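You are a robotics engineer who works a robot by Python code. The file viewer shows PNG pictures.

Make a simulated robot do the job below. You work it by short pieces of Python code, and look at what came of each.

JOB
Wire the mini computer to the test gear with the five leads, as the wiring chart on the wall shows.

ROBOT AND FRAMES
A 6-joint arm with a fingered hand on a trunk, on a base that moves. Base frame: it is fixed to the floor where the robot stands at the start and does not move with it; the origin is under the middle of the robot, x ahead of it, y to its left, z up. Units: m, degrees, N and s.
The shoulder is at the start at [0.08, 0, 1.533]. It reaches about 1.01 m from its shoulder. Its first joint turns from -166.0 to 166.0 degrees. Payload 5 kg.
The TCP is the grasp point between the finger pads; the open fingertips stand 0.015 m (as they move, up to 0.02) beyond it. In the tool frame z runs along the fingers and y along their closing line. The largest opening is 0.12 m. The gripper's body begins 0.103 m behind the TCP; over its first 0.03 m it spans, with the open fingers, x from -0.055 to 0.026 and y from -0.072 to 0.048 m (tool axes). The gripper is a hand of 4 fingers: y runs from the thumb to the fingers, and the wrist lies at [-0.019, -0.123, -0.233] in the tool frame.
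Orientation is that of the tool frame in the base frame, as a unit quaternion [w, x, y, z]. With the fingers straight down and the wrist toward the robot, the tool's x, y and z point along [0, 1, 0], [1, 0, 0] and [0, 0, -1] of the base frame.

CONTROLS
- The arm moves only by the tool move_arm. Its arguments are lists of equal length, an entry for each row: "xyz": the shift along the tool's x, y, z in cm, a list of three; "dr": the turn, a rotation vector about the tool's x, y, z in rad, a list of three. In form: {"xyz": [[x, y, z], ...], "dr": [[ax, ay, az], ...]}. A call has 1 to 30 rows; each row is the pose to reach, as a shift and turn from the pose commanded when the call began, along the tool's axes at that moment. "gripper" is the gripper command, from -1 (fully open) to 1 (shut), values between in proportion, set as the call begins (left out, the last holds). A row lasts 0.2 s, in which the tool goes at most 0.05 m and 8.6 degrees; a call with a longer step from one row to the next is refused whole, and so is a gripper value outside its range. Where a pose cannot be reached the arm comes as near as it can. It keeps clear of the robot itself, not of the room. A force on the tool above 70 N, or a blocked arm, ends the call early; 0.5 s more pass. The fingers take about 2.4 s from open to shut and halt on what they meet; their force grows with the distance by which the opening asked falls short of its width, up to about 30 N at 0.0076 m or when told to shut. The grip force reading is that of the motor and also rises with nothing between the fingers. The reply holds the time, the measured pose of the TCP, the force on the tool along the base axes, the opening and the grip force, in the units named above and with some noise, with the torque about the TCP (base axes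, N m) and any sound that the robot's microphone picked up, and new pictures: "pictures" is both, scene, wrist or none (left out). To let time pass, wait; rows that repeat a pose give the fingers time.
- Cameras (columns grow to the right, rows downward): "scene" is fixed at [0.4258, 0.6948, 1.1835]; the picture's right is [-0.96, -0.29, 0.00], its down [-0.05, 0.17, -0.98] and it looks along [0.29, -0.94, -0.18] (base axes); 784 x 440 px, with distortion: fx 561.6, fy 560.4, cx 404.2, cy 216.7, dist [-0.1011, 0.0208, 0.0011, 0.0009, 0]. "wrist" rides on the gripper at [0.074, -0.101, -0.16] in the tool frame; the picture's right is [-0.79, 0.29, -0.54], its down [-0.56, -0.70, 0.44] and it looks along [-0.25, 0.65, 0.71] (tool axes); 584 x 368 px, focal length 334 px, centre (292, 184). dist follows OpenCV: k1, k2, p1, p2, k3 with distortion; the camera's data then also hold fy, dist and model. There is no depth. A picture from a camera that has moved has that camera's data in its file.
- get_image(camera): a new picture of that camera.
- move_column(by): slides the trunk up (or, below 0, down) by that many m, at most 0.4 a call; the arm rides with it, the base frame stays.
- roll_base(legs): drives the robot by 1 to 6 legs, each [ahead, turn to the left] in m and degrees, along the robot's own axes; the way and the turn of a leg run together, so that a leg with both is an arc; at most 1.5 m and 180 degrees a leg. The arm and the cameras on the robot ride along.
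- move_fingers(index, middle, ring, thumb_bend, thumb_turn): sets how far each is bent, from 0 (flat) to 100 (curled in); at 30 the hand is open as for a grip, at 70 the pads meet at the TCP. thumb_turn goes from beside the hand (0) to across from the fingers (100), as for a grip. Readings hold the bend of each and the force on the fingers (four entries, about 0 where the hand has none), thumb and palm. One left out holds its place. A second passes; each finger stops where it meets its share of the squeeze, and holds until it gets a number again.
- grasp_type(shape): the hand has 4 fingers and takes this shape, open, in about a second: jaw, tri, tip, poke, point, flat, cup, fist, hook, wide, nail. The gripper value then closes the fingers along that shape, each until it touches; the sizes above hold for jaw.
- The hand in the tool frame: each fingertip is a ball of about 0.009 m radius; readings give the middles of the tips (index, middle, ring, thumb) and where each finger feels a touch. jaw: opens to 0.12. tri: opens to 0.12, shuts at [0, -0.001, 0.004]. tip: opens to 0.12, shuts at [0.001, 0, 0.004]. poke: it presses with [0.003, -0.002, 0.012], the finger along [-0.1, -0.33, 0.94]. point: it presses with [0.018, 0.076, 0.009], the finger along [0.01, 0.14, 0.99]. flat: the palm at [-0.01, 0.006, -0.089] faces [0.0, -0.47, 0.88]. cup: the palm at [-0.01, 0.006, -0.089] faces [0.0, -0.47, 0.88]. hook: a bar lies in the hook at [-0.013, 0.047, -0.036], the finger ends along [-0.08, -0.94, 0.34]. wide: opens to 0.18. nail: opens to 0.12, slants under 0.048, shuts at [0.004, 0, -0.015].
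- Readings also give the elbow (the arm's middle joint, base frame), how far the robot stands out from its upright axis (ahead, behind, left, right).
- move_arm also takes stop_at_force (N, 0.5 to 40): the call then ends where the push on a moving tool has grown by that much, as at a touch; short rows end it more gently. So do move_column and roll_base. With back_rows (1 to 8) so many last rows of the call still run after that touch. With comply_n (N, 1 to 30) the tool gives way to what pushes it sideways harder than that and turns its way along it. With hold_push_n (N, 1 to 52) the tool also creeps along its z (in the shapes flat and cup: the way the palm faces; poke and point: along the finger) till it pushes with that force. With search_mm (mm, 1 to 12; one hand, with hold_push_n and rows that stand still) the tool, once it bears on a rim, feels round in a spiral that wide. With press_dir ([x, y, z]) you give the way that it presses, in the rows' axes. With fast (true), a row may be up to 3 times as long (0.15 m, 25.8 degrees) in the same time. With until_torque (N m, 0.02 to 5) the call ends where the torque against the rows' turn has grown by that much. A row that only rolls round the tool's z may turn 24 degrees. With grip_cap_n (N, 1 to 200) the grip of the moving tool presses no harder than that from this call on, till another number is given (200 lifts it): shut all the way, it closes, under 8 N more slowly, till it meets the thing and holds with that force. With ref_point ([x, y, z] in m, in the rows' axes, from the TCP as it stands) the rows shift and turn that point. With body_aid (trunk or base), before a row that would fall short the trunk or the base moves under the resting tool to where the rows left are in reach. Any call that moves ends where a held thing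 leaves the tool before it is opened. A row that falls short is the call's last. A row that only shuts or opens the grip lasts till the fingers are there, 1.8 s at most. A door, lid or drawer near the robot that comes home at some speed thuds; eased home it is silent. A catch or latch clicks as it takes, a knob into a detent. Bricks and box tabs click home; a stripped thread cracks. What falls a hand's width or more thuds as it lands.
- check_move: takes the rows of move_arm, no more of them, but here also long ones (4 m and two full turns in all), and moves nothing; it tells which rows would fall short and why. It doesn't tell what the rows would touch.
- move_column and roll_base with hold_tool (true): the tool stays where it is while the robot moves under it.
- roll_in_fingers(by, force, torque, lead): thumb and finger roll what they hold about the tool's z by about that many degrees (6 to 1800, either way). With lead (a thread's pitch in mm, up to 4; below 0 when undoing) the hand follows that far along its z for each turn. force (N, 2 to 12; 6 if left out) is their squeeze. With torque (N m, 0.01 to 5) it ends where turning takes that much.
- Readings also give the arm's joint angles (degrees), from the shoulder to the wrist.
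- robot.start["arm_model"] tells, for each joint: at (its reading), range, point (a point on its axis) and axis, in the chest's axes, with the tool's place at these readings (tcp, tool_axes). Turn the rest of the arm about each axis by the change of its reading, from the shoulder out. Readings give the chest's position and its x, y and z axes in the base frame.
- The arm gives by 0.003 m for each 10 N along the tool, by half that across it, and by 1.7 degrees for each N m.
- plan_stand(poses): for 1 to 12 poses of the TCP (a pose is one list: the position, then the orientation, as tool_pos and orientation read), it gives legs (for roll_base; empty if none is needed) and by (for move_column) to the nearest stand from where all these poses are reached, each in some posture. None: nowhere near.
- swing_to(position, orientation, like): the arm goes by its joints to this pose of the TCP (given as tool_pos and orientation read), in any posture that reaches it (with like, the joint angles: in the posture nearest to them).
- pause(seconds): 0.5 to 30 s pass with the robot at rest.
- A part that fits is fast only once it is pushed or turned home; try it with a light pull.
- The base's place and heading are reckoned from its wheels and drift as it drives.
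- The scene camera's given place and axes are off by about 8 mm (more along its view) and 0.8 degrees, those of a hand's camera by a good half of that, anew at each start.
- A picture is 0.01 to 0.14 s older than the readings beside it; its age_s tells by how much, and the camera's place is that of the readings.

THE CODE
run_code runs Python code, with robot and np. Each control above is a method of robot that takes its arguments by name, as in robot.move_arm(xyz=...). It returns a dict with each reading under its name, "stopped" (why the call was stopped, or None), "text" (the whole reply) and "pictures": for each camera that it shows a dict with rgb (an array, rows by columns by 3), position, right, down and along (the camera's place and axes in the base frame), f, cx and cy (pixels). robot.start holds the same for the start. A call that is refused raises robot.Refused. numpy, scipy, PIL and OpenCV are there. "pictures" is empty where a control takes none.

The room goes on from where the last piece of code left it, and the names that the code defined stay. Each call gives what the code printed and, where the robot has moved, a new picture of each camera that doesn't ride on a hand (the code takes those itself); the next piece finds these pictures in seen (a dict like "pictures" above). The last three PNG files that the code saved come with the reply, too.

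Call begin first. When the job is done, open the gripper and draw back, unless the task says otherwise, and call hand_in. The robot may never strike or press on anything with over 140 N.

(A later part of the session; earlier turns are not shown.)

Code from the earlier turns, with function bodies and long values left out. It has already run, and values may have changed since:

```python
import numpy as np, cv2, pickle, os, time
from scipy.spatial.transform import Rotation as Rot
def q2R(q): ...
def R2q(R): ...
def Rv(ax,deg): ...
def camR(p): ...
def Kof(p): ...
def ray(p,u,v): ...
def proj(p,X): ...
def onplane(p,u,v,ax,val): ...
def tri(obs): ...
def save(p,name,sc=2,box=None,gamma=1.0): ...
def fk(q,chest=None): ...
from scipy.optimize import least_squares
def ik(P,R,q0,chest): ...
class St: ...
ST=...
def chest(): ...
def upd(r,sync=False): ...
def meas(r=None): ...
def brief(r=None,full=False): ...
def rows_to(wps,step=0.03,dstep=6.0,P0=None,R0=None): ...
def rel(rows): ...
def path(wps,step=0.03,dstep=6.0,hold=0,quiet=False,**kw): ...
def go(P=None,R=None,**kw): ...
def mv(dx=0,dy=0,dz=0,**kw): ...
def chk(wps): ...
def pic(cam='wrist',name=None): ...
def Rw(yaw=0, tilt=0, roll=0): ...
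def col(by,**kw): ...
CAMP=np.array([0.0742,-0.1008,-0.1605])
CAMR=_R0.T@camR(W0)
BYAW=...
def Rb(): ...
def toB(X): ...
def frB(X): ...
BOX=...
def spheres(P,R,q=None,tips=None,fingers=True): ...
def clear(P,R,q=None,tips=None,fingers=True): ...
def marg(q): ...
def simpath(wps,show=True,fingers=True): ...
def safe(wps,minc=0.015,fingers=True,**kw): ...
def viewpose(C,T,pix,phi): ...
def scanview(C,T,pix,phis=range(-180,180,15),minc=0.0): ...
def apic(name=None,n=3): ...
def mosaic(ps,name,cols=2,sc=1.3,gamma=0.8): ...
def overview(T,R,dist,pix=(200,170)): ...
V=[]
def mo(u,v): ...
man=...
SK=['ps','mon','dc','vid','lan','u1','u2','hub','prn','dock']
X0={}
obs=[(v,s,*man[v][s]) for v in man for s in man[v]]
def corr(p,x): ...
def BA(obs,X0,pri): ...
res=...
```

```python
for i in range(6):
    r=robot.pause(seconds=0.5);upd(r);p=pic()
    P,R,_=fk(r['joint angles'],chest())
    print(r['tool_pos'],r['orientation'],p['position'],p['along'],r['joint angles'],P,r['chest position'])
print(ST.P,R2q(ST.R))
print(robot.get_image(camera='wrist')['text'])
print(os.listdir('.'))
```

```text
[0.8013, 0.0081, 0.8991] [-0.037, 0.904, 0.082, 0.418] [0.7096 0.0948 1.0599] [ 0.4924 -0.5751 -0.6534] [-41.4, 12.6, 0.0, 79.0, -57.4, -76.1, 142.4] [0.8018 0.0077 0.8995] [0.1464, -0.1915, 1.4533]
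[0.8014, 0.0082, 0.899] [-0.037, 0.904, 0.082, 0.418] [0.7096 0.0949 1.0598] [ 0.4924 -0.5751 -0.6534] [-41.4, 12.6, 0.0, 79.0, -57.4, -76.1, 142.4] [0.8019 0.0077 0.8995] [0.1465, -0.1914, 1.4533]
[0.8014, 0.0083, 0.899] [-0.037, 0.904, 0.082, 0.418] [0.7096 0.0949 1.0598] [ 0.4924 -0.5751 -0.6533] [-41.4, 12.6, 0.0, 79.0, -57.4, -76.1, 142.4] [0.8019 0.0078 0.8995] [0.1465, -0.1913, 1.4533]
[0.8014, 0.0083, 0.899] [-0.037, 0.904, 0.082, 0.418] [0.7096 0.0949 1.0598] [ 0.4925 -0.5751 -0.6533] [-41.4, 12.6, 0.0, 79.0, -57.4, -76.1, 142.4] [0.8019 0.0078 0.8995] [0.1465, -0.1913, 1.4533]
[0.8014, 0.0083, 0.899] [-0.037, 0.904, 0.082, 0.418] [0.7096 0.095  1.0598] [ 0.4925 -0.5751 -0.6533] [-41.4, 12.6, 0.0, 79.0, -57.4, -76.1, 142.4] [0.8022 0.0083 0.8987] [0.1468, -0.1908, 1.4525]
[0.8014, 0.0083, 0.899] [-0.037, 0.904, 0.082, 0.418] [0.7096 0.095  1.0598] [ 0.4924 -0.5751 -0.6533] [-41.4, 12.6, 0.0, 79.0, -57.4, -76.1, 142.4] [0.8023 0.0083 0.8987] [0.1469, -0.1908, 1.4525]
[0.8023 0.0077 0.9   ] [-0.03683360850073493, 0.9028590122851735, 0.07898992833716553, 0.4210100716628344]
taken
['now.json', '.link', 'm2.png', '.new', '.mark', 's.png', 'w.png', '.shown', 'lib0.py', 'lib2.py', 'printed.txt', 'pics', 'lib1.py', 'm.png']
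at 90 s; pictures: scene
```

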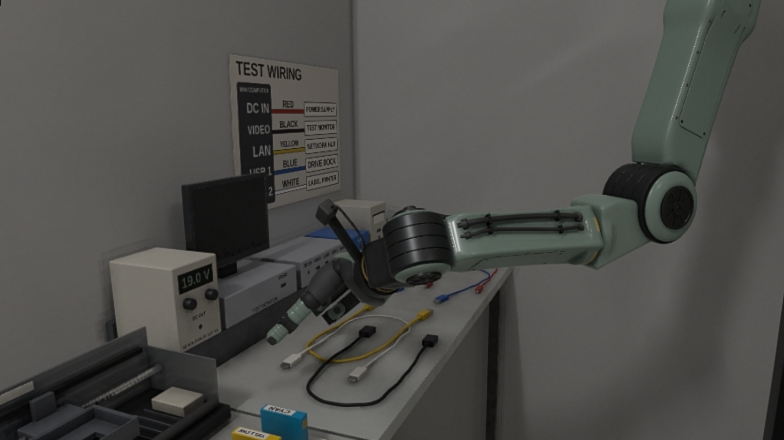

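```python
vs=list(man)
cp=np.array([ST.pics[v]['last']['chest position'] for v in vs]);ca=np.array([ST.pics[v]['last']['chest axes'] for v in vs])
print(cp.mean(0),cp.std(0),ca.mean(0),ca.std(0))
u,s_,vt=np.linalg.svd(ca.mean(0).T);CH=(cp.mean(0),u@vt)
def srcpose(p,mode):
    if mode=='cam': R=camR(p)@CAMR.T; return p['position']-R@CAMP,R
    if mode=='tool': return p['P'],p['R']
    if mode=='fk': return fk(p['last']['joint angles'],CH)[:2]
    if mode=='mix':
        a=[srcpose(p,m) for m in('cam','tool','fk')];return np.mean([x[0] for x in a],0),Rot.from_matrix([x[1] for x in a]).mean().as_matrix()
def mkcam(P,R,x):
    Rc=R@CAMR@Rot.from_rotvec(x[3:6]).as_matrix()
    return dict(position=P+R@(CAMP+x[:3]),right=Rc[:,0],down=Rc[:,1],along=Rc[:,2],f=334.4,cx=291.5,cy=183.5)
def BA2(mode):
    ks=list(X0);PR={v:srcpose(ST.pics[v],mode) for v in vs}
    def f(x):
        cams={v:mkcam(*PR[v],x[:6]) for v in vs};X=dict(zip(ks,x[6:].reshape(-1,3)))
        return np.r_[np.concatenate([proj(cams[v],X[s])[0]-(u,w) for v,s,u,w in obs])/0.5,x[:6]/np.r_[[.005]*3,[.01]*3]]
    s=least_squares(f,np.r_[np.zeros(6),np.concatenate([X0[k] for k in ks])],x_scale='jac')
    return s.x[:6],dict(zip(ks,s.x[6:].reshape(-1,3))),s.fun[:-6].reshape(-1,2)*0.5
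for m in ('cam','tool','fk','mix'):
    x,X,res=BA2(m);print(m,x,res.std(),X['lan'],X['dock'],X['ps'])
for v in vs:
    a=[srcpose(ST.pics[v],m) for m in('cam','tool','fk')]
    print(v,((a[0][0]-a[2][0])*1000).round(1),((a[1][0]-a[2][0])*1000).round(1),np.degrees(Rot.from_matrix(a[2][1].T@a[0][1]).as_rotvec()).round(2),np.degrees(Rot.from_matrix(a[2][1].T@a[1][1]).as_rotvec()).round(2))
```

```text
[ 0.1458 -0.1909  1.4528] [0.0006 0.0006 0.0008] [[ 0.9986 -0.0526  0.    ]
 [ 0.0526  0.9986  0.0001]
 [ 0.     -0.0001  1.    ]] [[0.     0.     0.0001]
 [0.     0.     0.0002]
 [0.0001 0.0002 0.    ]]
cam [0.0009 0.0062 0.0057 0.0032 0.0036 0.0033] 0.8899368780114074 [ 0.8837 -0.2937  0.8955] [ 0.8555 -0.649   0.8958] [0.9123 0.0702 0.8947]
tool [ 0.0006  0.0064  0.0029 -0.004   0.0018  0.0024] 0.7566286496961572 [ 0.8828 -0.2934  0.8954] [ 0.8559 -0.6498  0.896 ] [0.9085 0.0706 0.8971]
fk [ 0.0015  0.0062  0.0045 -0.0021  0.0045  0.0028] 0.48939987417846786 [ 0.8836 -0.2937  0.8947] [ 0.8547 -0.6483  0.8958] [0.913  0.0701 0.8938]
mix [ 0.001   0.0062  0.0044 -0.0009  0.0034  0.0028] 0.5220394861195773 [ 0.8834 -0.2936  0.8952] [ 0.8554 -0.649   0.8959] [0.9113 0.0703 0.8952]
v1 [-0.7  0.1  0.4] [-0.4  0.2  0.3] [ 0.01 -0.09  0.01] [-0.09  0.04 -0.01]
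v2 [-0.8  0.4  0.9] [-0.3  0.5 -0.8] [ 0.12 -0.04  0.04] [ 0.03  0.03 -0.1 ]
v3 [ 0.3 -1.8  0.6] [0.4 0.2 0.4] [ 0.08 -0.03  0.11] [ 0.   -0.01 -0.03]
v4 [-0.  -0.6  0.5] [1.7 0.8 0.5] [0.04 0.06 0.14] [-0.07 -0.03  0.02]
v5 [ 0.5 -1.6  0.1] [ 1.  -0.5  0.7] [ 0.12 -0.06  0.04] [ 0.03 -0.02 -0.12]
t1 [-0.7  1.4 -0.5] [ 0.  -0.3  1.5] [ 0.14 -0.08  0.15] [ 0.07 -0.05  0.04]
t2 [ 0.9 -0.9  0.5] [ 0.5 -0.4 -1. ] [ 0.11 -0.11  0.11] [-0.07 -0.11 -0.07]
t3 [ 0.6 -0.5  1. ] [ 1.7 -0.4  0.7] [-0.09 -0.07  0.15] [-0.07  0.1  -0.04]
t4 [0.2 0.3 0.6] [ 1.1  0.3 -0.4] [ 0.07 -0.12  0.08] [-0.07 -0.01 -0.02]
t5 [-1.2 -0.9  0.8] [ 1.3  0.3 -0.9] [ 0.08 -0.04  0.24] [-0.04 -0.02  0.1 ]
c1 [-0.4 -0.2 -0.3] [-0.5 -0.4  1.3] [0.06 0.09 0.14] [-0.12  0.12  0.05]
c2 [2.2 0.8 0.5] [ 1.5 -0.1  0.9] [0.02 0.06 0.05] [ 0.05  0.07 -0.06]
c3 [-0.8  0.5 -1.2] [ 0.8  0.5 -0.1] [-0.05  0.    0.19] [ 0.06  0.03 -0.02]
c4 [ 0.2 -0.4 -0. ] [ 0.3 -0.8  1.5] [-0.06 -0.03  0.15] [ 0.01 -0.   -0.07]
c5 [0.9 0.  1.6] [0.5 0.5 1.2] [-0.03 -0.01  0.15] [ 0.08 -0.16 -0.08]
c6 [ 0.5 -1.3  0.7] [1.  1.3 0.9] [-0.07 -0.11  0.05] [-0.05  0.14 -0.25]
c7 [-0.2  0.5  0.2] [ 1.5 -0.2 -0.6] [0.02 0.04 0.18] [-0.05  0.16 -0.05]
c8 [-0.6  1.1  0.2] [ 0.2  0.3 -0.1] [ 0.07 -0.09  0.12] [-0.09 -0.04 -0.02]
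at 90 s; pictures: none, as the robot has not moved
```

```python
TT0=ST.pics['v1']['last']['trunk travel left (down, up)'][1]
print(set(tuple(ST.pics[v]['last']['trunk travel left (down, up)']) for v in vs))
src=r'''
def chestfix(r):
    return (CH[0]+np.array([0,0,TT0-r['trunk travel left (down, up)'][1]]),CH[1])
def best(r=None,p=None):
    r=r or ST.last
    a=[fk(r['joint angles'],chestfix(r))[:2],meas(r)];w=[0.8,0.2]
    if p is not None:
        R=camR(p)@CAMR.T;a.append((p['position']-R@CAMP,R));w=[0.68,0.17,0.15]
    return np.average([x[0] for x in a],0,w),Rot.from_matrix([x[1] for x in a]).mean(w).as_matrix()
def cam(p):
    if isinstance(p,(str,int)): p=ST.pics[p]
    P,R=best(p['last'],p); c=mkcam(P,R,HE); c['rgb']=p['rgb'];c['P']=P;c['R']=R;return c
def ortho(c,O,U,Vv,nu,nv,res):
    uu,vv=np.meshgrid(np.arange(nu),np.arange(nv))
    X=np.array(O)+(uu.reshape(-1,1)*np.array(U)+vv.reshape(-1,1)*np.array(Vv))*res
    k=(X-c['position'])@camR(c);z=np.where(k[:,2]>0.01,k[:,2],np.nan)
    px=np.nan_to_num(np.stack([k[:,0]/z*c['f']+c['cx'],k[:,1]/z*c['f']+c['cy']],1),nan=-99).astype(np.float32).reshape(nv,nu,2)
    return cv2.remap(c['rgb'],px[...,0],px[...,1],cv2.INTER_CUBIC)
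'''
open('lib3.py','w').write(src); exec(src)
_sp=srcpose
def srcpose(p,mode): return best(p['last'],p) if mode=='best' else _sp(p,mode)
HE,SX,res=BA2('best');print(HE,res.std())
A=np.array([SX[k] for k in SK]);w=np.array([.3,1,1,1,1,1,1,1,1,1])
pf=np.polyfit(A[:,1],A[:,0],1,w=w);BYAW=-np.degrees(np.arctan(pf[0]));BO=np.array([pf[1],0,0]);print(BYAW,BO)
for k in SK: print(k,toB(SX[k]))
def panelpatch(c,B,w=0.04,h=0.036,res=0.0002):
    return ortho(c,frB(np.array(B)+[0,w/2,h/2]),Rb()@[0,-1,0],[0,0,-1],int(w/res),int(h/res),res)
rows=[]
for s in SK:
    B=toB(SX[s]);B[0]=0
    L=[v for v in man if s in man[v]]
    L.sort(key=lambda v:-abs((Rb().T@(SX[s]-cam(v)['position']))[0])/np.linalg.norm(SX[s]-cam(v)['position'])**3)
    ims=[panelpatch(cam(v),B,0.03,0.026) for v in L[:5]]
    while len(ims)<5: ims.append(ims[0]*0)
    for i in ims: cv2.drawMarker(i,(75,65),(255,0,0),cv2.MARKER_CROSS,8)
    rows.append(np.vstack(ims))
save(np.hstack(rows),'m.png',1,gamma=0.7)
```

```text
{(-0.733, 0.107)}
[ 0.0013  0.0062  0.0044 -0.0016  0.004   0.0028] 0.44281939262753456
-4.532892306363965 [0.9065 0.     0.    ]
ps [0.     0.0705 0.8945]
mon [-0.0002 -0.1396  0.8948]
dc [-0.0001 -0.2246  0.895 ]
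vid [ 0.0001 -0.2595  0.8949]
lan [ 0.0003 -0.2946  0.8949]
u1 [ 0.     -0.3295  0.8952]
u2 [ 0.0001 -0.3646  0.8952]
hub [-0.0002 -0.4495  0.8954]
prn [-0.     -0.5519  0.8957]
dock [-0.     -0.6507  0.8959]
at 90 s; pictures: m.png
```

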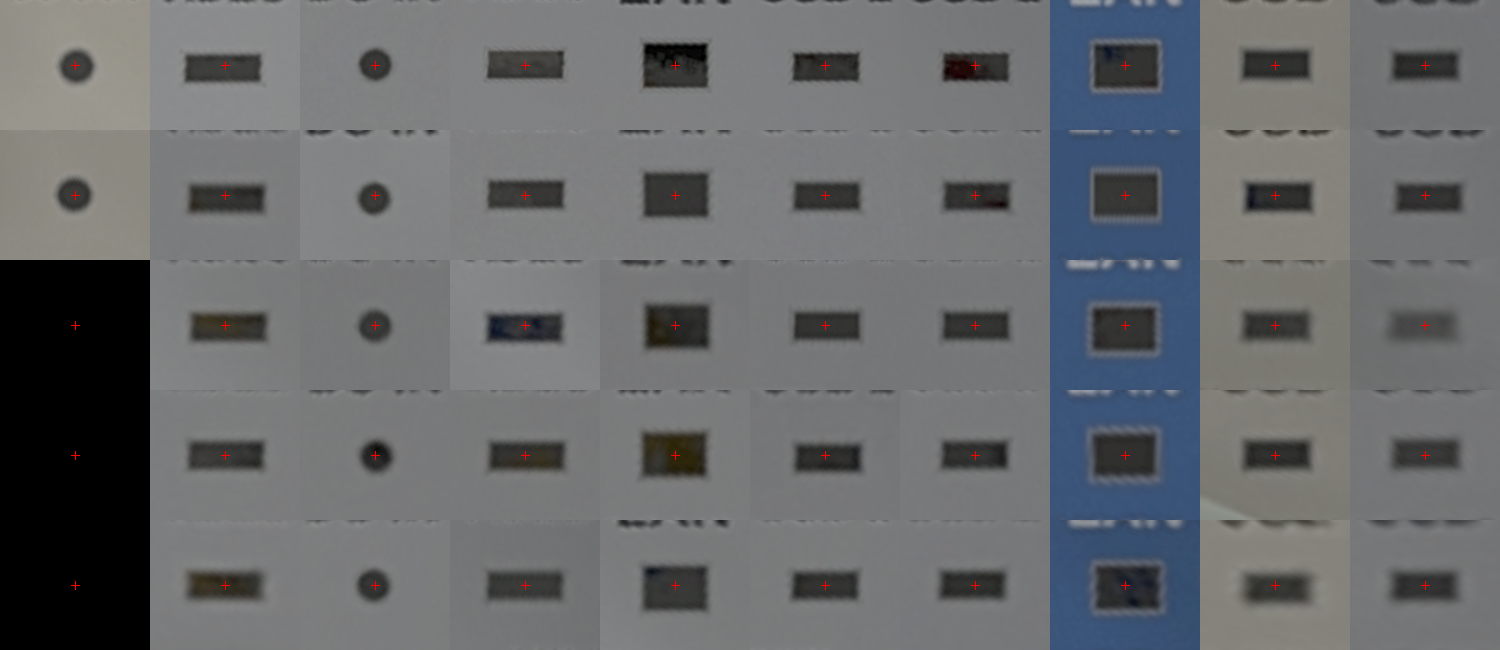

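```python
def topview(c,z,x0=-0.36,x1=0.0,y0=-0.72,y1=0.14,res=0.0006):
    # picture: up = toward wall, right = -y
    return ortho(c,frB((x1,y1,z)),Rb()@[0,-1,0],Rb()@[-1,0,0],int((y1-y0)/res),int((x1-x0)/res),res)
HM=np.zeros((368,584),np.uint8)
cv2.fillPoly(HM,[np.array([(240,368),(244,340),(295,305),(325,255),(335,205),(300,200),(300,175),(335,138),(400,85),(460,85),(584,125),(584,368)])],255)
def masked(c):
    c=dict(c);a=c['rgb'].copy();a[HM>0]=0;c['rgb']=a;return c
def topmix(names,z,**kw):
    ims=np.array([topview(masked(cam(v)),z,**kw).astype(float) for v in names])
    m=np.array([cv2.erode((i.min(2)>5).astype(np.uint8),np.ones((7,7))) for i in ims])[...,None]
    return ((ims*m).sum(0)/np.maximum(m.sum(0),1)).astype(np.uint8)
save(topmix(['t1','t2','t3','t4','t5','t6'],0.822),'m.png',1,gamma=0.8)
def crop(v,uv,h=30,sc=6):
    a=ST.pics[v]['rgb'] if not isinstance(v,dict) else v['rgb'];u,w=int(uv[0]),int(uv[1])
    a=np.pad(a,((h,h),(h,h),(0,0)));return cv2.resize(a[w:w+2*h,u:u+2*h],None,fx=sc,fy=sc,interpolation=cv2.INTER_CUBIC)
for nm,o in dict(b1=[('t1',mo(178,138)),('t2',mo(1023,188))],r1=[('t1',mo(270,205)),('t2',mo(1057,290))],y1=[('t3',mo(257,625)),('c6',mo(950,372)),('c5',mo(215,445))],k1=[('t4',mo(1010,630)),('t6',mo(925,256))]).items():
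    print(nm,*tri([(cam(v),*uv) for v,uv in o]))
```

```text
b1 [ 0.7572 -0.4027  0.828 ] [0.0004 0.0004]
r1 [ 0.7073 -0.4478  0.8284] [0.0006 0.0006]
y1 [ 0.7841 -0.2489  0.827 ] [0.0012 0.0001 0.0012]
k1 [ 0.7473 -0.126   0.8248] [0.0005 0.0005]
at 90 s; pictures: m.png
```

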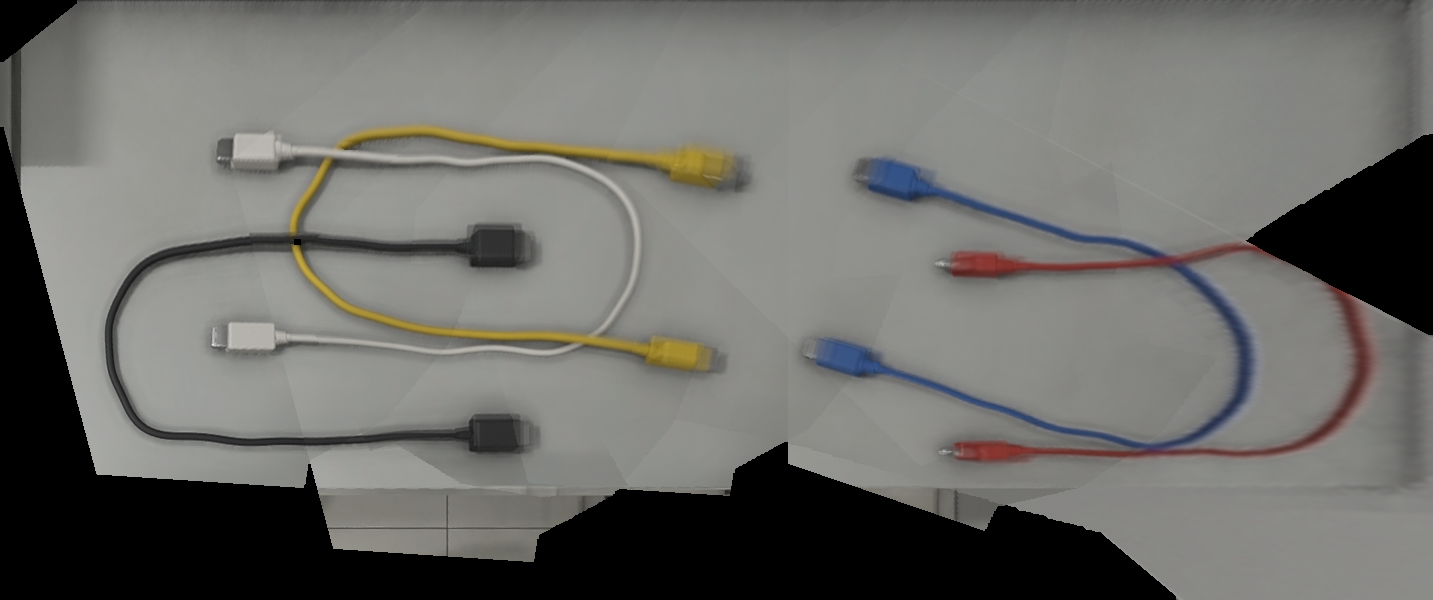

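```python
def pxB(u,v): return np.array([-v*0.0006,0.14-u*0.0006])
PL0={'w1':(pxB(254,151),90),'w2':(pxB(251,336),90),'k1':(pxB(493,246),-90),'k2':(pxB(493,433),-90),'y1':(pxB(697,166),-98),'y2':(pxB(673,353),-99),'b1':(pxB(893,178),73),'b2':(pxB(842,357),73),'r1':(pxB(975,264),90),'r2':(pxB(978,451),90)}
def plugviews(k,names,n=4):
    X=frB((*PL0[k][0],0.828));out=[]
    for v in names:
        c=cam(v);u,w=proj(c,X)[0]
        if (X-c['position'])@c['along']>0 and 25<u<560 and 18<w<350 and HM[int(w),int(u)]==0 and HM[int(w),int(u)+20]==0: out.append((np.linalg.norm(X-c['position']),v,(u,w)))
    return sorted(out)[:n]
allv=[v for v in ST.pics if isinstance(v,str) and v not in('a1','a2')]
ims=[]
for k in ['b2','w2','k1','y1','r1']:
    L=plugviews(k,allv,3);print(k,[(round(d,2),v) for d,v,_ in L])
    r=[crop(v,uv,48,4) for d,v,uv in L]
    while len(r)<3:r.append(r[0]*0)
    ims.append(np.vstack(r))
save(np.hstack(ims),'m.png',0.85,gamma=0.7)
```

```text
b2 [(np.float64(0.23), 't2'), (np.float64(0.24), 't1'), (np.float64(0.4), 't6')]
w2 [(np.float64(0.26), 't5')]
k1 [(np.float64(0.27), 't6'), (np.float64(0.27), 't3'), (np.float64(0.3), 't4')]
y1 [(np.float64(0.25), 'c6'), (np.float64(0.27), 'c5'), (np.float64(0.31), 't3')]
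r1 [(np.float64(0.24), 't2'), (np.float64(0.28), 't1'), (np.float64(0.48), 't6')]
at 90 s; pictures: m.png
```

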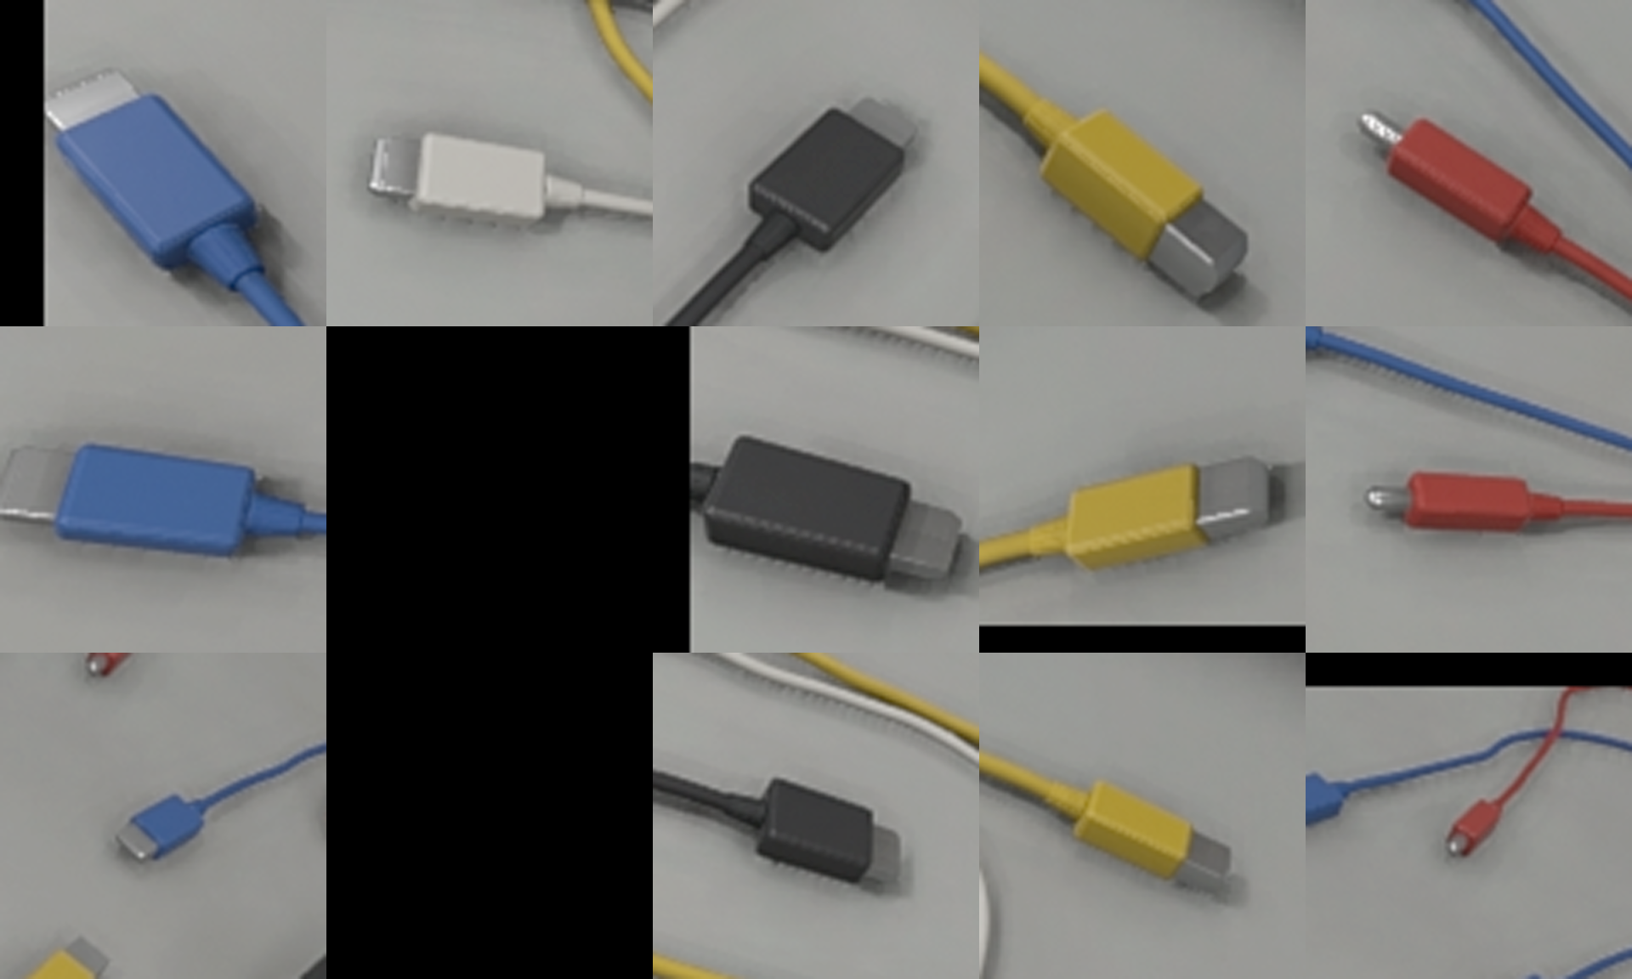

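```python
src=r'''
from scipy.spatial import ConvexHull
import itertools
def pj(c,X):
    k=(np.atleast_2d(X)-c['position'])@np.stack([c['right'],c['down'],c['along']],1);return k[:,:2]/k[:,2:]*c['f']+[c['cx'],c['cy']]
_D=np.array([d for d in itertools.product((0,1),repeat=3) if any(d)],float);_D/=np.linalg.norm(_D,axis=1)[:,None]
def rbox(L,W,H,r=0.0012):
    return np.array([(np.array([L/2-r,W/2-r,H/2-r])+r*d)*s for s in itertools.product((-1,1),repeat=3) for d in _D])
def cone(x0,r0,x1,r1):
    a=np.linspace(0,2*np.pi,12,endpoint=False)
    return np.array([(x,r*np.cos(t),r*np.sin(t)) for x,r in((x0,r0),(x1,r1)) for t in a])
def sdf(px,G):
    e=ConvexHull(px).equations;return (G@e[:,:2].T+e[:,2]).max(1)
def colprob(rgb,col):
    a=rgb.astype(float);R,G,B=a[...,0],a[...,1],a[...,2]
    if col=='b': return np.clip((B-R-8)/45,0,1)
    if col=='y': return np.clip(((R+G)/2-B-12)/55,0,1)
    if col=='r': return np.clip((R-G-8)/50,0,1)
    m=a.mean(2);bg=cv2.medianBlur(m.astype(np.uint8),71).astype(float)
    if col=='k': return np.clip((0.62-m/bg)/0.3,0,1)
    if col=='w': return np.clip((m/bg-1.0)/0.2,0,1)
def plugR(yaw,pitch=0,roll=0): return Rv([0,0,1],yaw)@Rv([0,1,0],-pitch)@Rv([1,0,0],roll)
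def plugres(views,C,R,dim,col):
    L,W,H=dim[:3];out=[]
    rb={'b':.0034,'w':.0034,'k':.004,'y':.004,'r':.0032}[col]
    parts=[rbox(L,W,H),cone(-L/2,rb,-L/2-.009,rb*.75)]
    for c,G,y in views:
        d=np.min([sdf(pj(c,C+p@R.T),G) for p in parts],0)
        out.append(1/(1+np.exp(np.clip(d/0.45,-30,30)))-y)
    return np.concatenate(out)
def plugroi(cs,C,R,dim,col,m=7,mask=None):
    out=[]
    for c in cs:
        px=pj(c,C+rbox(*dim[:3])@R.T);lo=np.maximum(px.min(0)-m,0).astype(int);hi=np.minimum(px.max(0)+m,[583,367]).astype(int)
        G=np.array(list(itertools.product(range(lo[0],hi[0]+1),range(lo[1],hi[1]+1))))
        G=G[(sdf(px,G)<m)]
        M=HM if mask is None else mask
        G=G[M[G[:,1],G[:,0]]==0]
        if 'cp'+col not in c: c['cp'+col]=colprob(c['rgb'],col)
        out.append((c,G.astype(float),c['cp'+col][G[:,1],G[:,0]]))
    return out
def drawplug(c,C,R,dim,h=45,sc=5,extra=None,ctr=None):
    uv=pj(c,C)[0] if ctr is None else ctr;im=crop(c,uv,h,sc).copy();o=np.array([int(uv[0])-h,int(uv[1])-h])
    im=(255*(im/255.)**0.7).astype(np.uint8)
    T=lambda X:((pj(c,X)-o+.5)*sc-.5)
    L,W,H,l,w,hh=dim
    for pts,colr in((rbox(L,W,H),(0,255,0)),(rbox(l+.002,w,hh,.001)+[L/2+l/2-.001,0,0] if abs(w-hh)>1e-4 else np.r_[cone(L/2,w/2,L/2+l-.001,w/2),cone(L/2,w/2,L/2+l,w/2-.001)],(255,0,255))):
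        px=T(C+pts@R.T);cv2.polylines(im,[(px[ConvexHull(px).vertices]*16).astype(np.int32)],True,colr,1,cv2.LINE_AA,4)
    if extra is not None:
        for q in T(np.array(extra)): cv2.drawMarker(im,tuple(int(x) for x in q.round()),(0,255,255),cv2.MARKER_CROSS,7)
    return im
'''
open('lib4.py','w').write(src); exec(src)
DIM={'b':[.028,.016,.008,.011,.012,.0045],'w':[.028,.016,.008,.011,.012,.0045],'k':[.028,.021,.010,.009,.014,.0045],'y':[.026,.014,.012,.013,.0117,.008],'r':[.026,.010,.010,.0095,.0055,.0055]}
FIT={}
for k in ['b1','b2','k1','k2','y1','y2','r1','r2']:
    cs=[cam(v) for d,v,uv in plugviews(k,allv,4)];colr=k[0]
    x=np.r_[frB((*PL0[k][0],0.828)),PL0[k][1]+BYAW,DIM[colr][:3]]
    for m in(10,5):
        vw=plugroi(cs,x[:3],plugR(x[3]),x[4:7],colr,m)
        s=least_squares(lambda x:plugres(vw,x[:3],plugR(x[3]),x[4:7],colr),x,x_scale=[.001]*3+[2]+[.001]*3,diff_step=None,max_nfev=40);x=s.x
    FIT[k]=x;print(k,len(cs),toB(x[:3]),round(x[3]-BYAW,1),x[4:]*1000,'bottom',round(x[2]-x[6]/2,4),s.fun.std().round(3))
```

```text
b1 4 [-0.1111 -0.395   0.8272] 73.8 [27.5189 17.9391  3.7412] bottom 0.8253 0.118
b2 4 [-0.2157 -0.3644  0.8274] 73.4 [27.8199 16.4054  2.7123] bottom 0.8261 0.115
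k1 3 [-0.1503 -0.1559  0.8255] -90.0 [28.3141 19.3818  9.8071] bottom 0.8206 0.175
k2 2 [-0.261  -0.1551  0.8254] -89.6 [27.283  19.186  10.6173] bottom 0.8201 0.155
y1 4 [-0.1039 -0.2753  0.827 ] -99.7 [25.3257 14.2138  9.6611] bottom 0.8222 0.161
y2 2 [-0.2137 -0.2609  0.8274] -99.1 [27.5513 13.2425 11.2615] bottom 0.8218 0.055
r1 4 [-0.1615 -0.4445  0.8279] 87.8 [27.103  11.0254  7.482 ] bottom 0.8242 0.142
r2 2 [-0.2705 -0.4458  0.8293] 90.3 [28.7529 10.9785  3.8211] bottom 0.8274 0.086
at 90 s; pictures: none, as the robot has not moved
```

```python
TZ=0.822
BOX.update(table=[(-0.293,-0.72,0),(0.3,1.2,TZ)],riser=[(0,-0.75,0),(0.3,0.13,0.872)],ps=[(-0.012,0.02,0),(0.14,0.125,1.0)],monb=[(0,-0.175,0),(0.14,0.02,0.922)],
 mon=[(0.05,-0.2,0),(0.1,0.04,1.09)],pc=[(0,-0.5,0),(0.14,-0.19,0.925)],prn=[(0,-0.605,0),(0.14,-0.5,0.975)],dock=[(0,-0.7,0),(0.14,-0.6,0.935)],
 side=[(-2,-1,0),(0.5,-0.71,2)],printer=[(-0.13,0.125,0),(0.2,0.55,0.93)],carts=[(-0.27,0.14,0),(-0.12,0.5,0.88)])
Rs=Rw(105,0,0); Rs=Rv(Rs[:,0],30)@Rs; print(Rs)
wps=[((0.72,-0.02,1.02),Rw(20,45)),((0.62,0.15,1.08),Rw(70,25)),((0.56,0.36,1.10),Rs)]
safe(wps,hold=2)
```

```text
[[-0.2588  0.8365 -0.483 ]
 [ 0.9659  0.2241 -0.1294]
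 [ 0.     -0.5    -0.866 ]]
sim: clear (0.059, 'thumb', 'printer') margin 0.0 err 0.0129 q [ -60.   49.    0.   72.   -5. -115.   39.]
Traceback (most recent call last):
  File "code21", line 8, in <module>
    safe(wps,hold=2)
    ~~~~^^^^^^^^^^^^
RuntimeError: unsafe path
at 90 s; pictures: none, as the robot has not moved
```

```python
Rs=Rw(105,10,0); Rs=Rv(Rs[:,0],-20)@Rs; print(Rs)
wps=[((0.72,-0.02,1.02),Rw(20,45)),((0.62,0.15,1.08),Rw(70,25,-10)),((0.58,0.36,1.10),Rs)]
safe(wps,hold=2)
def grip(g,n=3,**kw):
    r=robot.move_arm(xyz=[[0,0,0]]*n,dr=[[0,0,0]]*n,gripper=g,**kw);upd(r);return r
ims=[]
for shape in('tip','nail'):
    upd(robot.grasp_type(shape=shape))
    for g in(0.3,0.5,0.6,0.7,0.8,1):
        r=grip(g,8);print(shape,g,r['gripper_width'],r['bend'],r['fingertips'][0],r['fingertips'][3],r['finger forces'])
        if g in(0.5,0.7,1):
            p=pic('scene');ims.append(crop(p,proj(p,ST.P-0.02*ST.R[:,2])[0],70,4))
            pic(name=f'{shape}{g}')
mosaic(ims,'m.png',3,0.9,0.6)
mosaic([crop(f'{s}{g}',(300,250),70,4) for s in('tip','nail') for g in(0.5,0.7,1)],'m2.png',3,0.9,0.7)
```

```text
[[-0.2549  0.923   0.2881]
 [ 0.9513  0.1858  0.2461]
 [ 0.1736  0.3368 -0.9254]]
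sim: clear (0.059, 'thumb', 'printer') margin 19.7 err 0.0 q [-72.  23.   0. 104. -39. -83.  48.]
t 94.6 P [0.5782 0.3608 1.1006] dP [-1.8  0.8  0.6] dR [ 0.1 -0.1  0. ] F [-0.3, -1.3, 0.1] w 0.1159 ff [0.0, 0.1, 0.0, 0.0, 0.0, 0.0] q [-71.9, 23.2, 0.0, 104.5, -38.8, -82.7, 47.9]  
   >> mean force: [0.18, 0.52, 0.05]
   >> joints allow a turn about the tool's z of: [60.0, -150.0]
tip 0.3 0.0424 [55.0, 93.0, 95.0, 55.0, 100.0] [0.002, 0.0304, 0.0041] [0.0002, -0.0323, 0.0027] [0.1, 0.1, 0.0, 0.1, 0.0, 0.0]
tip 0.5 0.0307 [60.0, 93.0, 95.0, 60.0, 100.0] [0.0009, 0.0226, 0.0054] [0.0002, -0.0249, 0.0032] [0.0, 0.0, 0.1, 0.1, 0.0, 0.0]
tip 0.6 0.0233 [61.0, 93.0, 95.0, 62.0, 100.0] [0.0007, 0.0205, 0.0059] [0.0001, -0.0221, 0.0028] [0.1, 0.0, 0.0, 0.0, 0.1, 0.0]
tip 0.7 0.018 [63.0, 93.0, 95.0, 64.0, 100.0] [0.0008, 0.0174, 0.0046] [0.0002, -0.0187, 0.0031] [0.0, 0.0, 0.0, 0.0, 0.0, 0.0]
tip 0.8 0.013 [65.0, 93.0, 95.0, 66.0, 100.0] [0.0019, 0.0151, 0.0044] [0.0004, -0.0156, 0.0048] [0.0, 0.1, 0.0, 0.1, 0.1, 0.0]
tip 1 0.0 [70.0, 100.0, 100.0, 70.0, 100.0] [0.0026, 0.0072, 0.0052] [-0.0005, -0.0054, 0.0032] [0.0, 0.0, 0.1, 0.0, 0.0, 0.0]
nail 0.3 0.0427 [67.0, 93.0, 95.0, 47.0, 100.0] [0.0035, 0.0295, -0.015] [0.0022, -0.0304, -0.0168] [0.1, 0.0, 0.0, 0.1, 0.1, 0.1]
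nail 0.5 0.0295 [71.0, 93.0, 95.0, 48.0, 100.0] [0.0038, 0.0246, -0.0135] [0.0029, -0.0246, -0.0167] [0.0, 0.1, 0.0, 0.0, 0.0, 0.0]
nail 0.6 0.0239 [72.0, 93.0, 95.0, 48.0, 100.0] [0.0034, 0.0216, -0.015] [0.0036, -0.0225, -0.0168] [0.0, 0.1, 0.0, 0.1, 0.0, 0.0]
nail 0.7 0.0179 [73.0, 93.0, 95.0, 48.0, 100.0] [0.0047, 0.0183, -0.0148] [0.0023, -0.0193, -0.0171] [0.0, 0.1, 0.1, 0.0, 0.1, 0.0]
nail 0.8 0.0112 [73.0, 93.0, 95.0, 48.0, 100.0] [0.0047, 0.0149, -0.014] [0.0031, -0.0165, -0.0167] [0.0, 0.0, 0.1, 0.1, 0.0, 0.1]
nail 1 0.0001 [76.0, 100.0, 100.0, 54.0, 100.0] [0.0057, 0.0035, -0.0151] [0.0025, -0.008, -0.0167] [0.1, 0.1, 0.0, 0.0, 0.0, 0.1]
at 125 s; pictures: scene, m.png, m2.png
```

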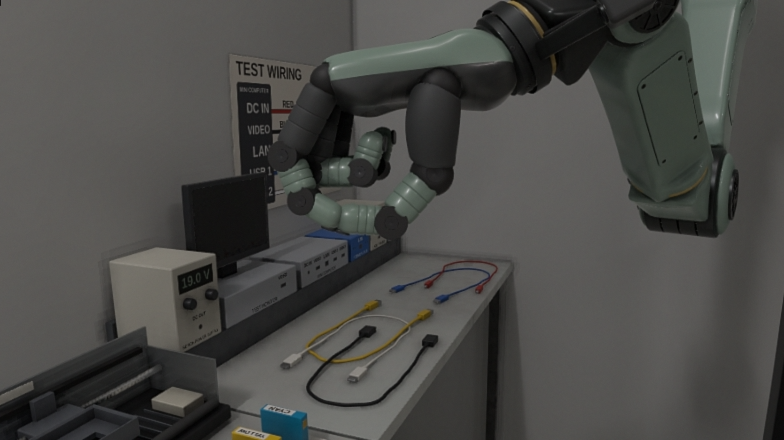

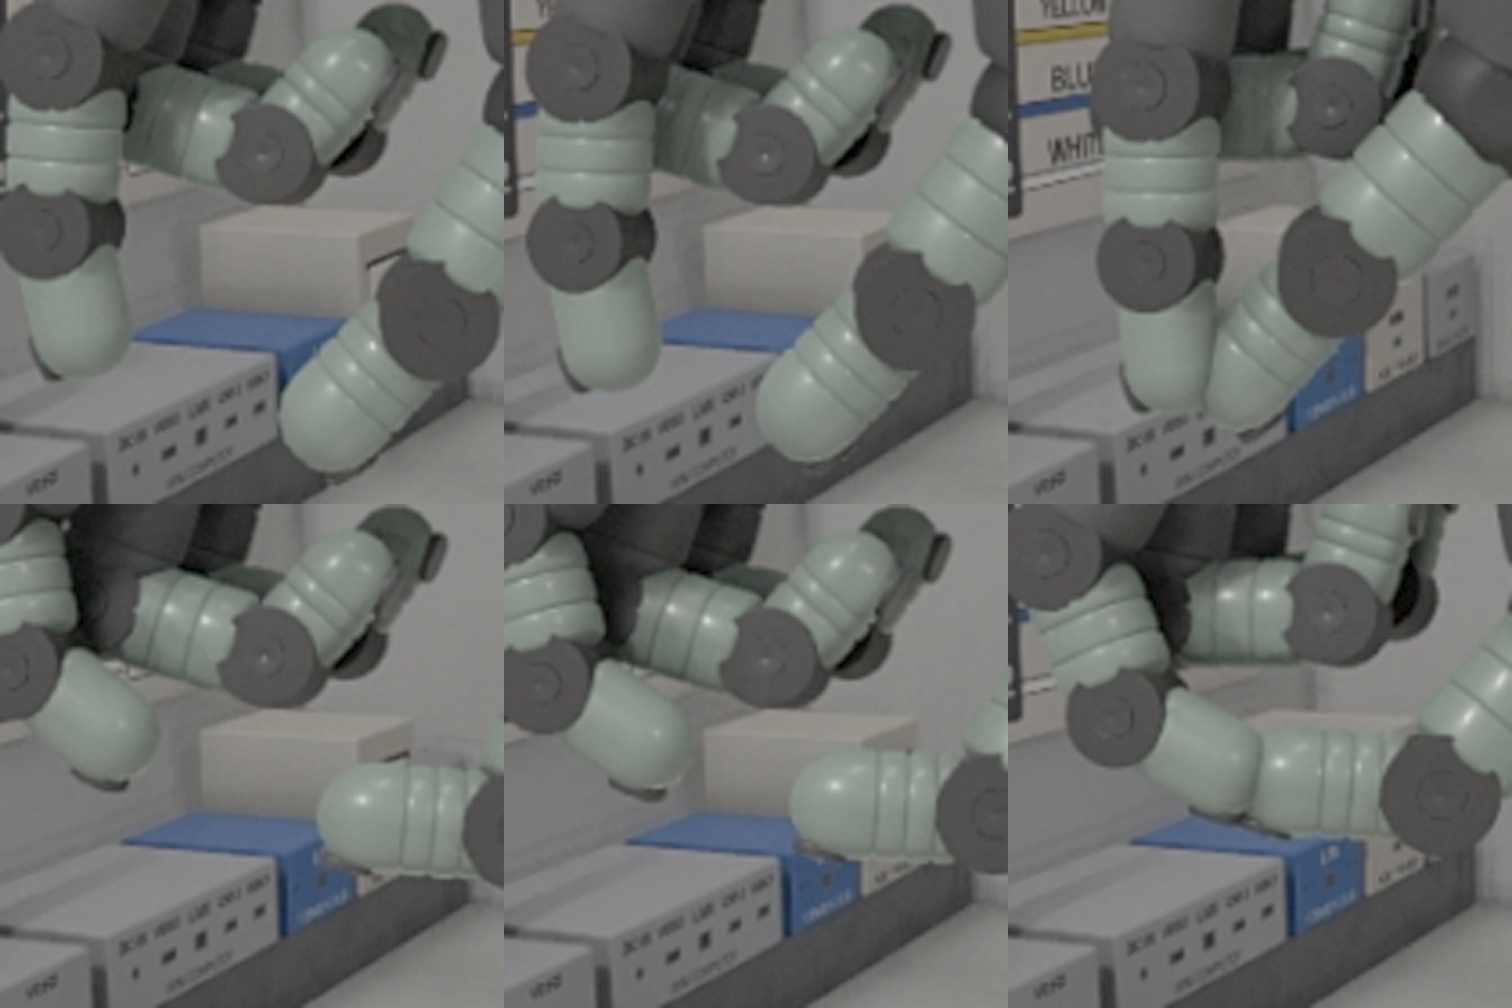

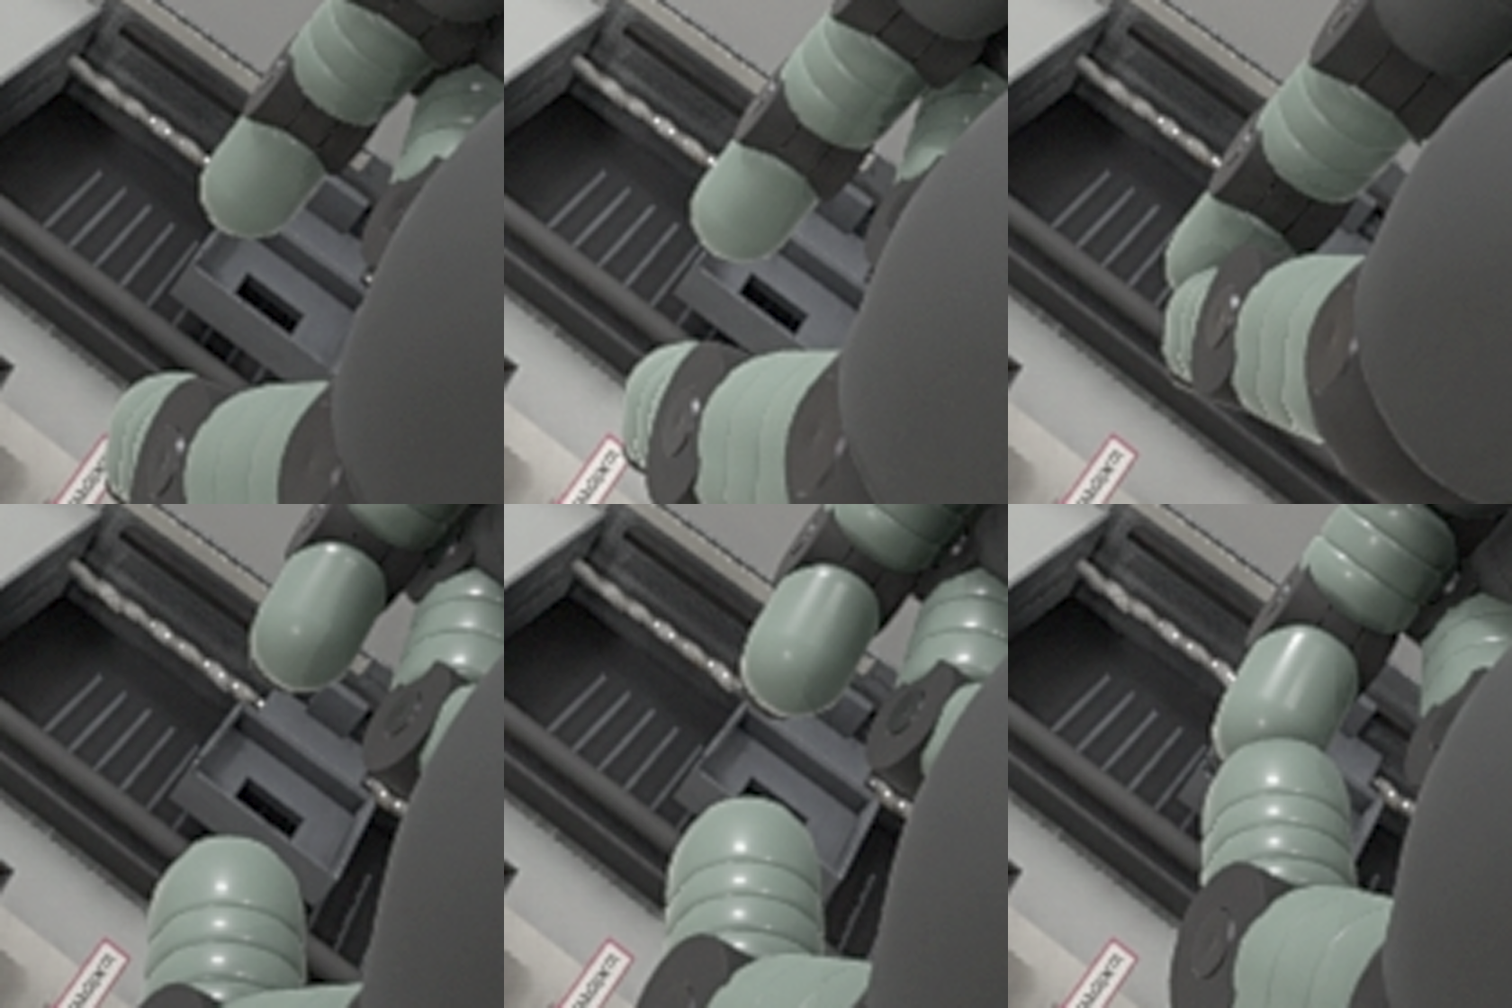

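```python
src=r'''
def grip(g,n=3,**kw):
    r=robot.move_arm(xyz=[[0,0,0]]*n,dr=[[0,0,0]]*n,gripper=g,**kw);upd(r);return r
def gw(w): return float(np.clip(1-w/0.06,-1,1))
def tipsW(r=None):
    r=r or ST.last;P,R=best(r);return P+np.array(r['fingertips'])@R.T
def RB(yaw=0,tilt=30,roll=0): return Rw(yaw+BYAW,tilt,roll)
def settle(P=None,R=None,n=2,**kw):
    # move so that the best estimate of the pose is P,R
    P0=ST.P.copy() if P is None else np.array(P);R0=ST.R.copy() if R is None else R
    go(P0,R0,hold=2,quiet=True,**kw)
    for i in range(n):
        b,Rb_=best();e=P0-b;er=R0@Rb_.T
        if np.linalg.norm(e)<0.0004: break
        go(ST.P+e,er@ST.R,hold=1,quiet=True)
    return (best()[0]-P0)*1000
'''
open('lib5.py','w').write(src); exec(src)
upd(robot.grasp_type(shape='tip'));grip(gw(0.032),10)
safe([((0.62,0.15,1.08),Rw(70,25,-10)),(frB((-0.15,0.02,0.98)),RB(90,30)),(frB((-0.085,0.045,0.86)),RB(90,30))],hold=2)
print(ST.last['fingertips'],toB(tipsW()))
save(apic('d1'),'w.png',gamma=0.8)
```

```text
sim: clear (0.006, 'knI', 'ps') margin 19.9 err 0.0 q [-18.  15.   0.  79.  14. -49.  25.]
Traceback (most recent call last):
  File "code23", line 21, in <module>
    safe([((0.62,0.15,1.08),Rw(70,25,-10)),(frB((-0.15,0.02,0.98)),RB(90,30)),(frB((-0.085,0.045,0.86)),RB(90,30))],hold=2)
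    ~~~~^^^^^^^^^^^^^^^^^^^^^^^^^^^^^^^^^^^^^^^^^^^^^^^^^^^^^^^^^^^^^^^^^^^^^^^^^^^^^^^^^^^^^^^^^^^^^^^^^^^^^^^^^^^^^^^^^^^
RuntimeError: unsafe path
at 132 s; pictures: scene
```

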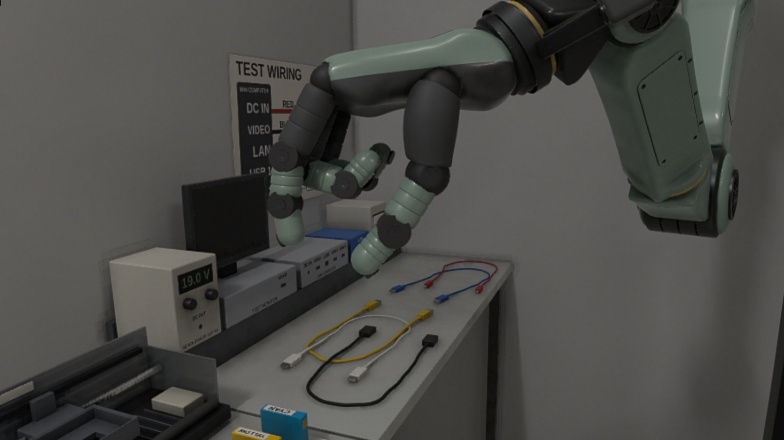

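```python
safe([((0.62,0.15,1.08),Rw(70,25,-10)),(frB((-0.2,-0.2,0.98)),RB(30,30)),(frB((-0.09,-0.56,0.93)),RB(0,30)),(frB((-0.075,-0.57,0.86)),RB(0,30))],hold=2)
print(ST.last['fingertips'],toB(tipsW()))
save(apic('d1'),'w.png',gamma=0.8)
```

```text
sim: clear (0.0253, 'thumb', 'table') margin 15.9 err 0.0 q [ 25.  17.   0.  76. -29. -55.  85.]
t 140.3 P [ 0.7887 -0.5606  0.8603] dP [2.0204 1.6898 0.3   ] dR [ 0.1 -0.1  0.3] F [-0.5, 0.0, 0.6] w 0.0323 ff [0.0, 0.1, 0.0, 0.1, 0.1, 0.0] q [25.1, 17.0, 0.0, 75.7, -28.3, -55.0, 84.9]  
   >> mean force: [0.24, -0.2, -0.65]
   >> joints allow a turn about the tool's z of: [110.0, -40.0]
[[0.0017, 0.0249, 0.0047], [-0.0109, -0.0038, -0.055], [-0.0327, -0.0074, -0.0646], [0.0, -0.0263, 0.0043]] [[-0.0699 -0.5938  0.8565]
 [-0.1108 -0.5654  0.902 ]
 [-0.1345 -0.5619  0.8995]
 [-0.0718 -0.5426  0.8561]]
at 140 s; pictures: scene, w.png
```

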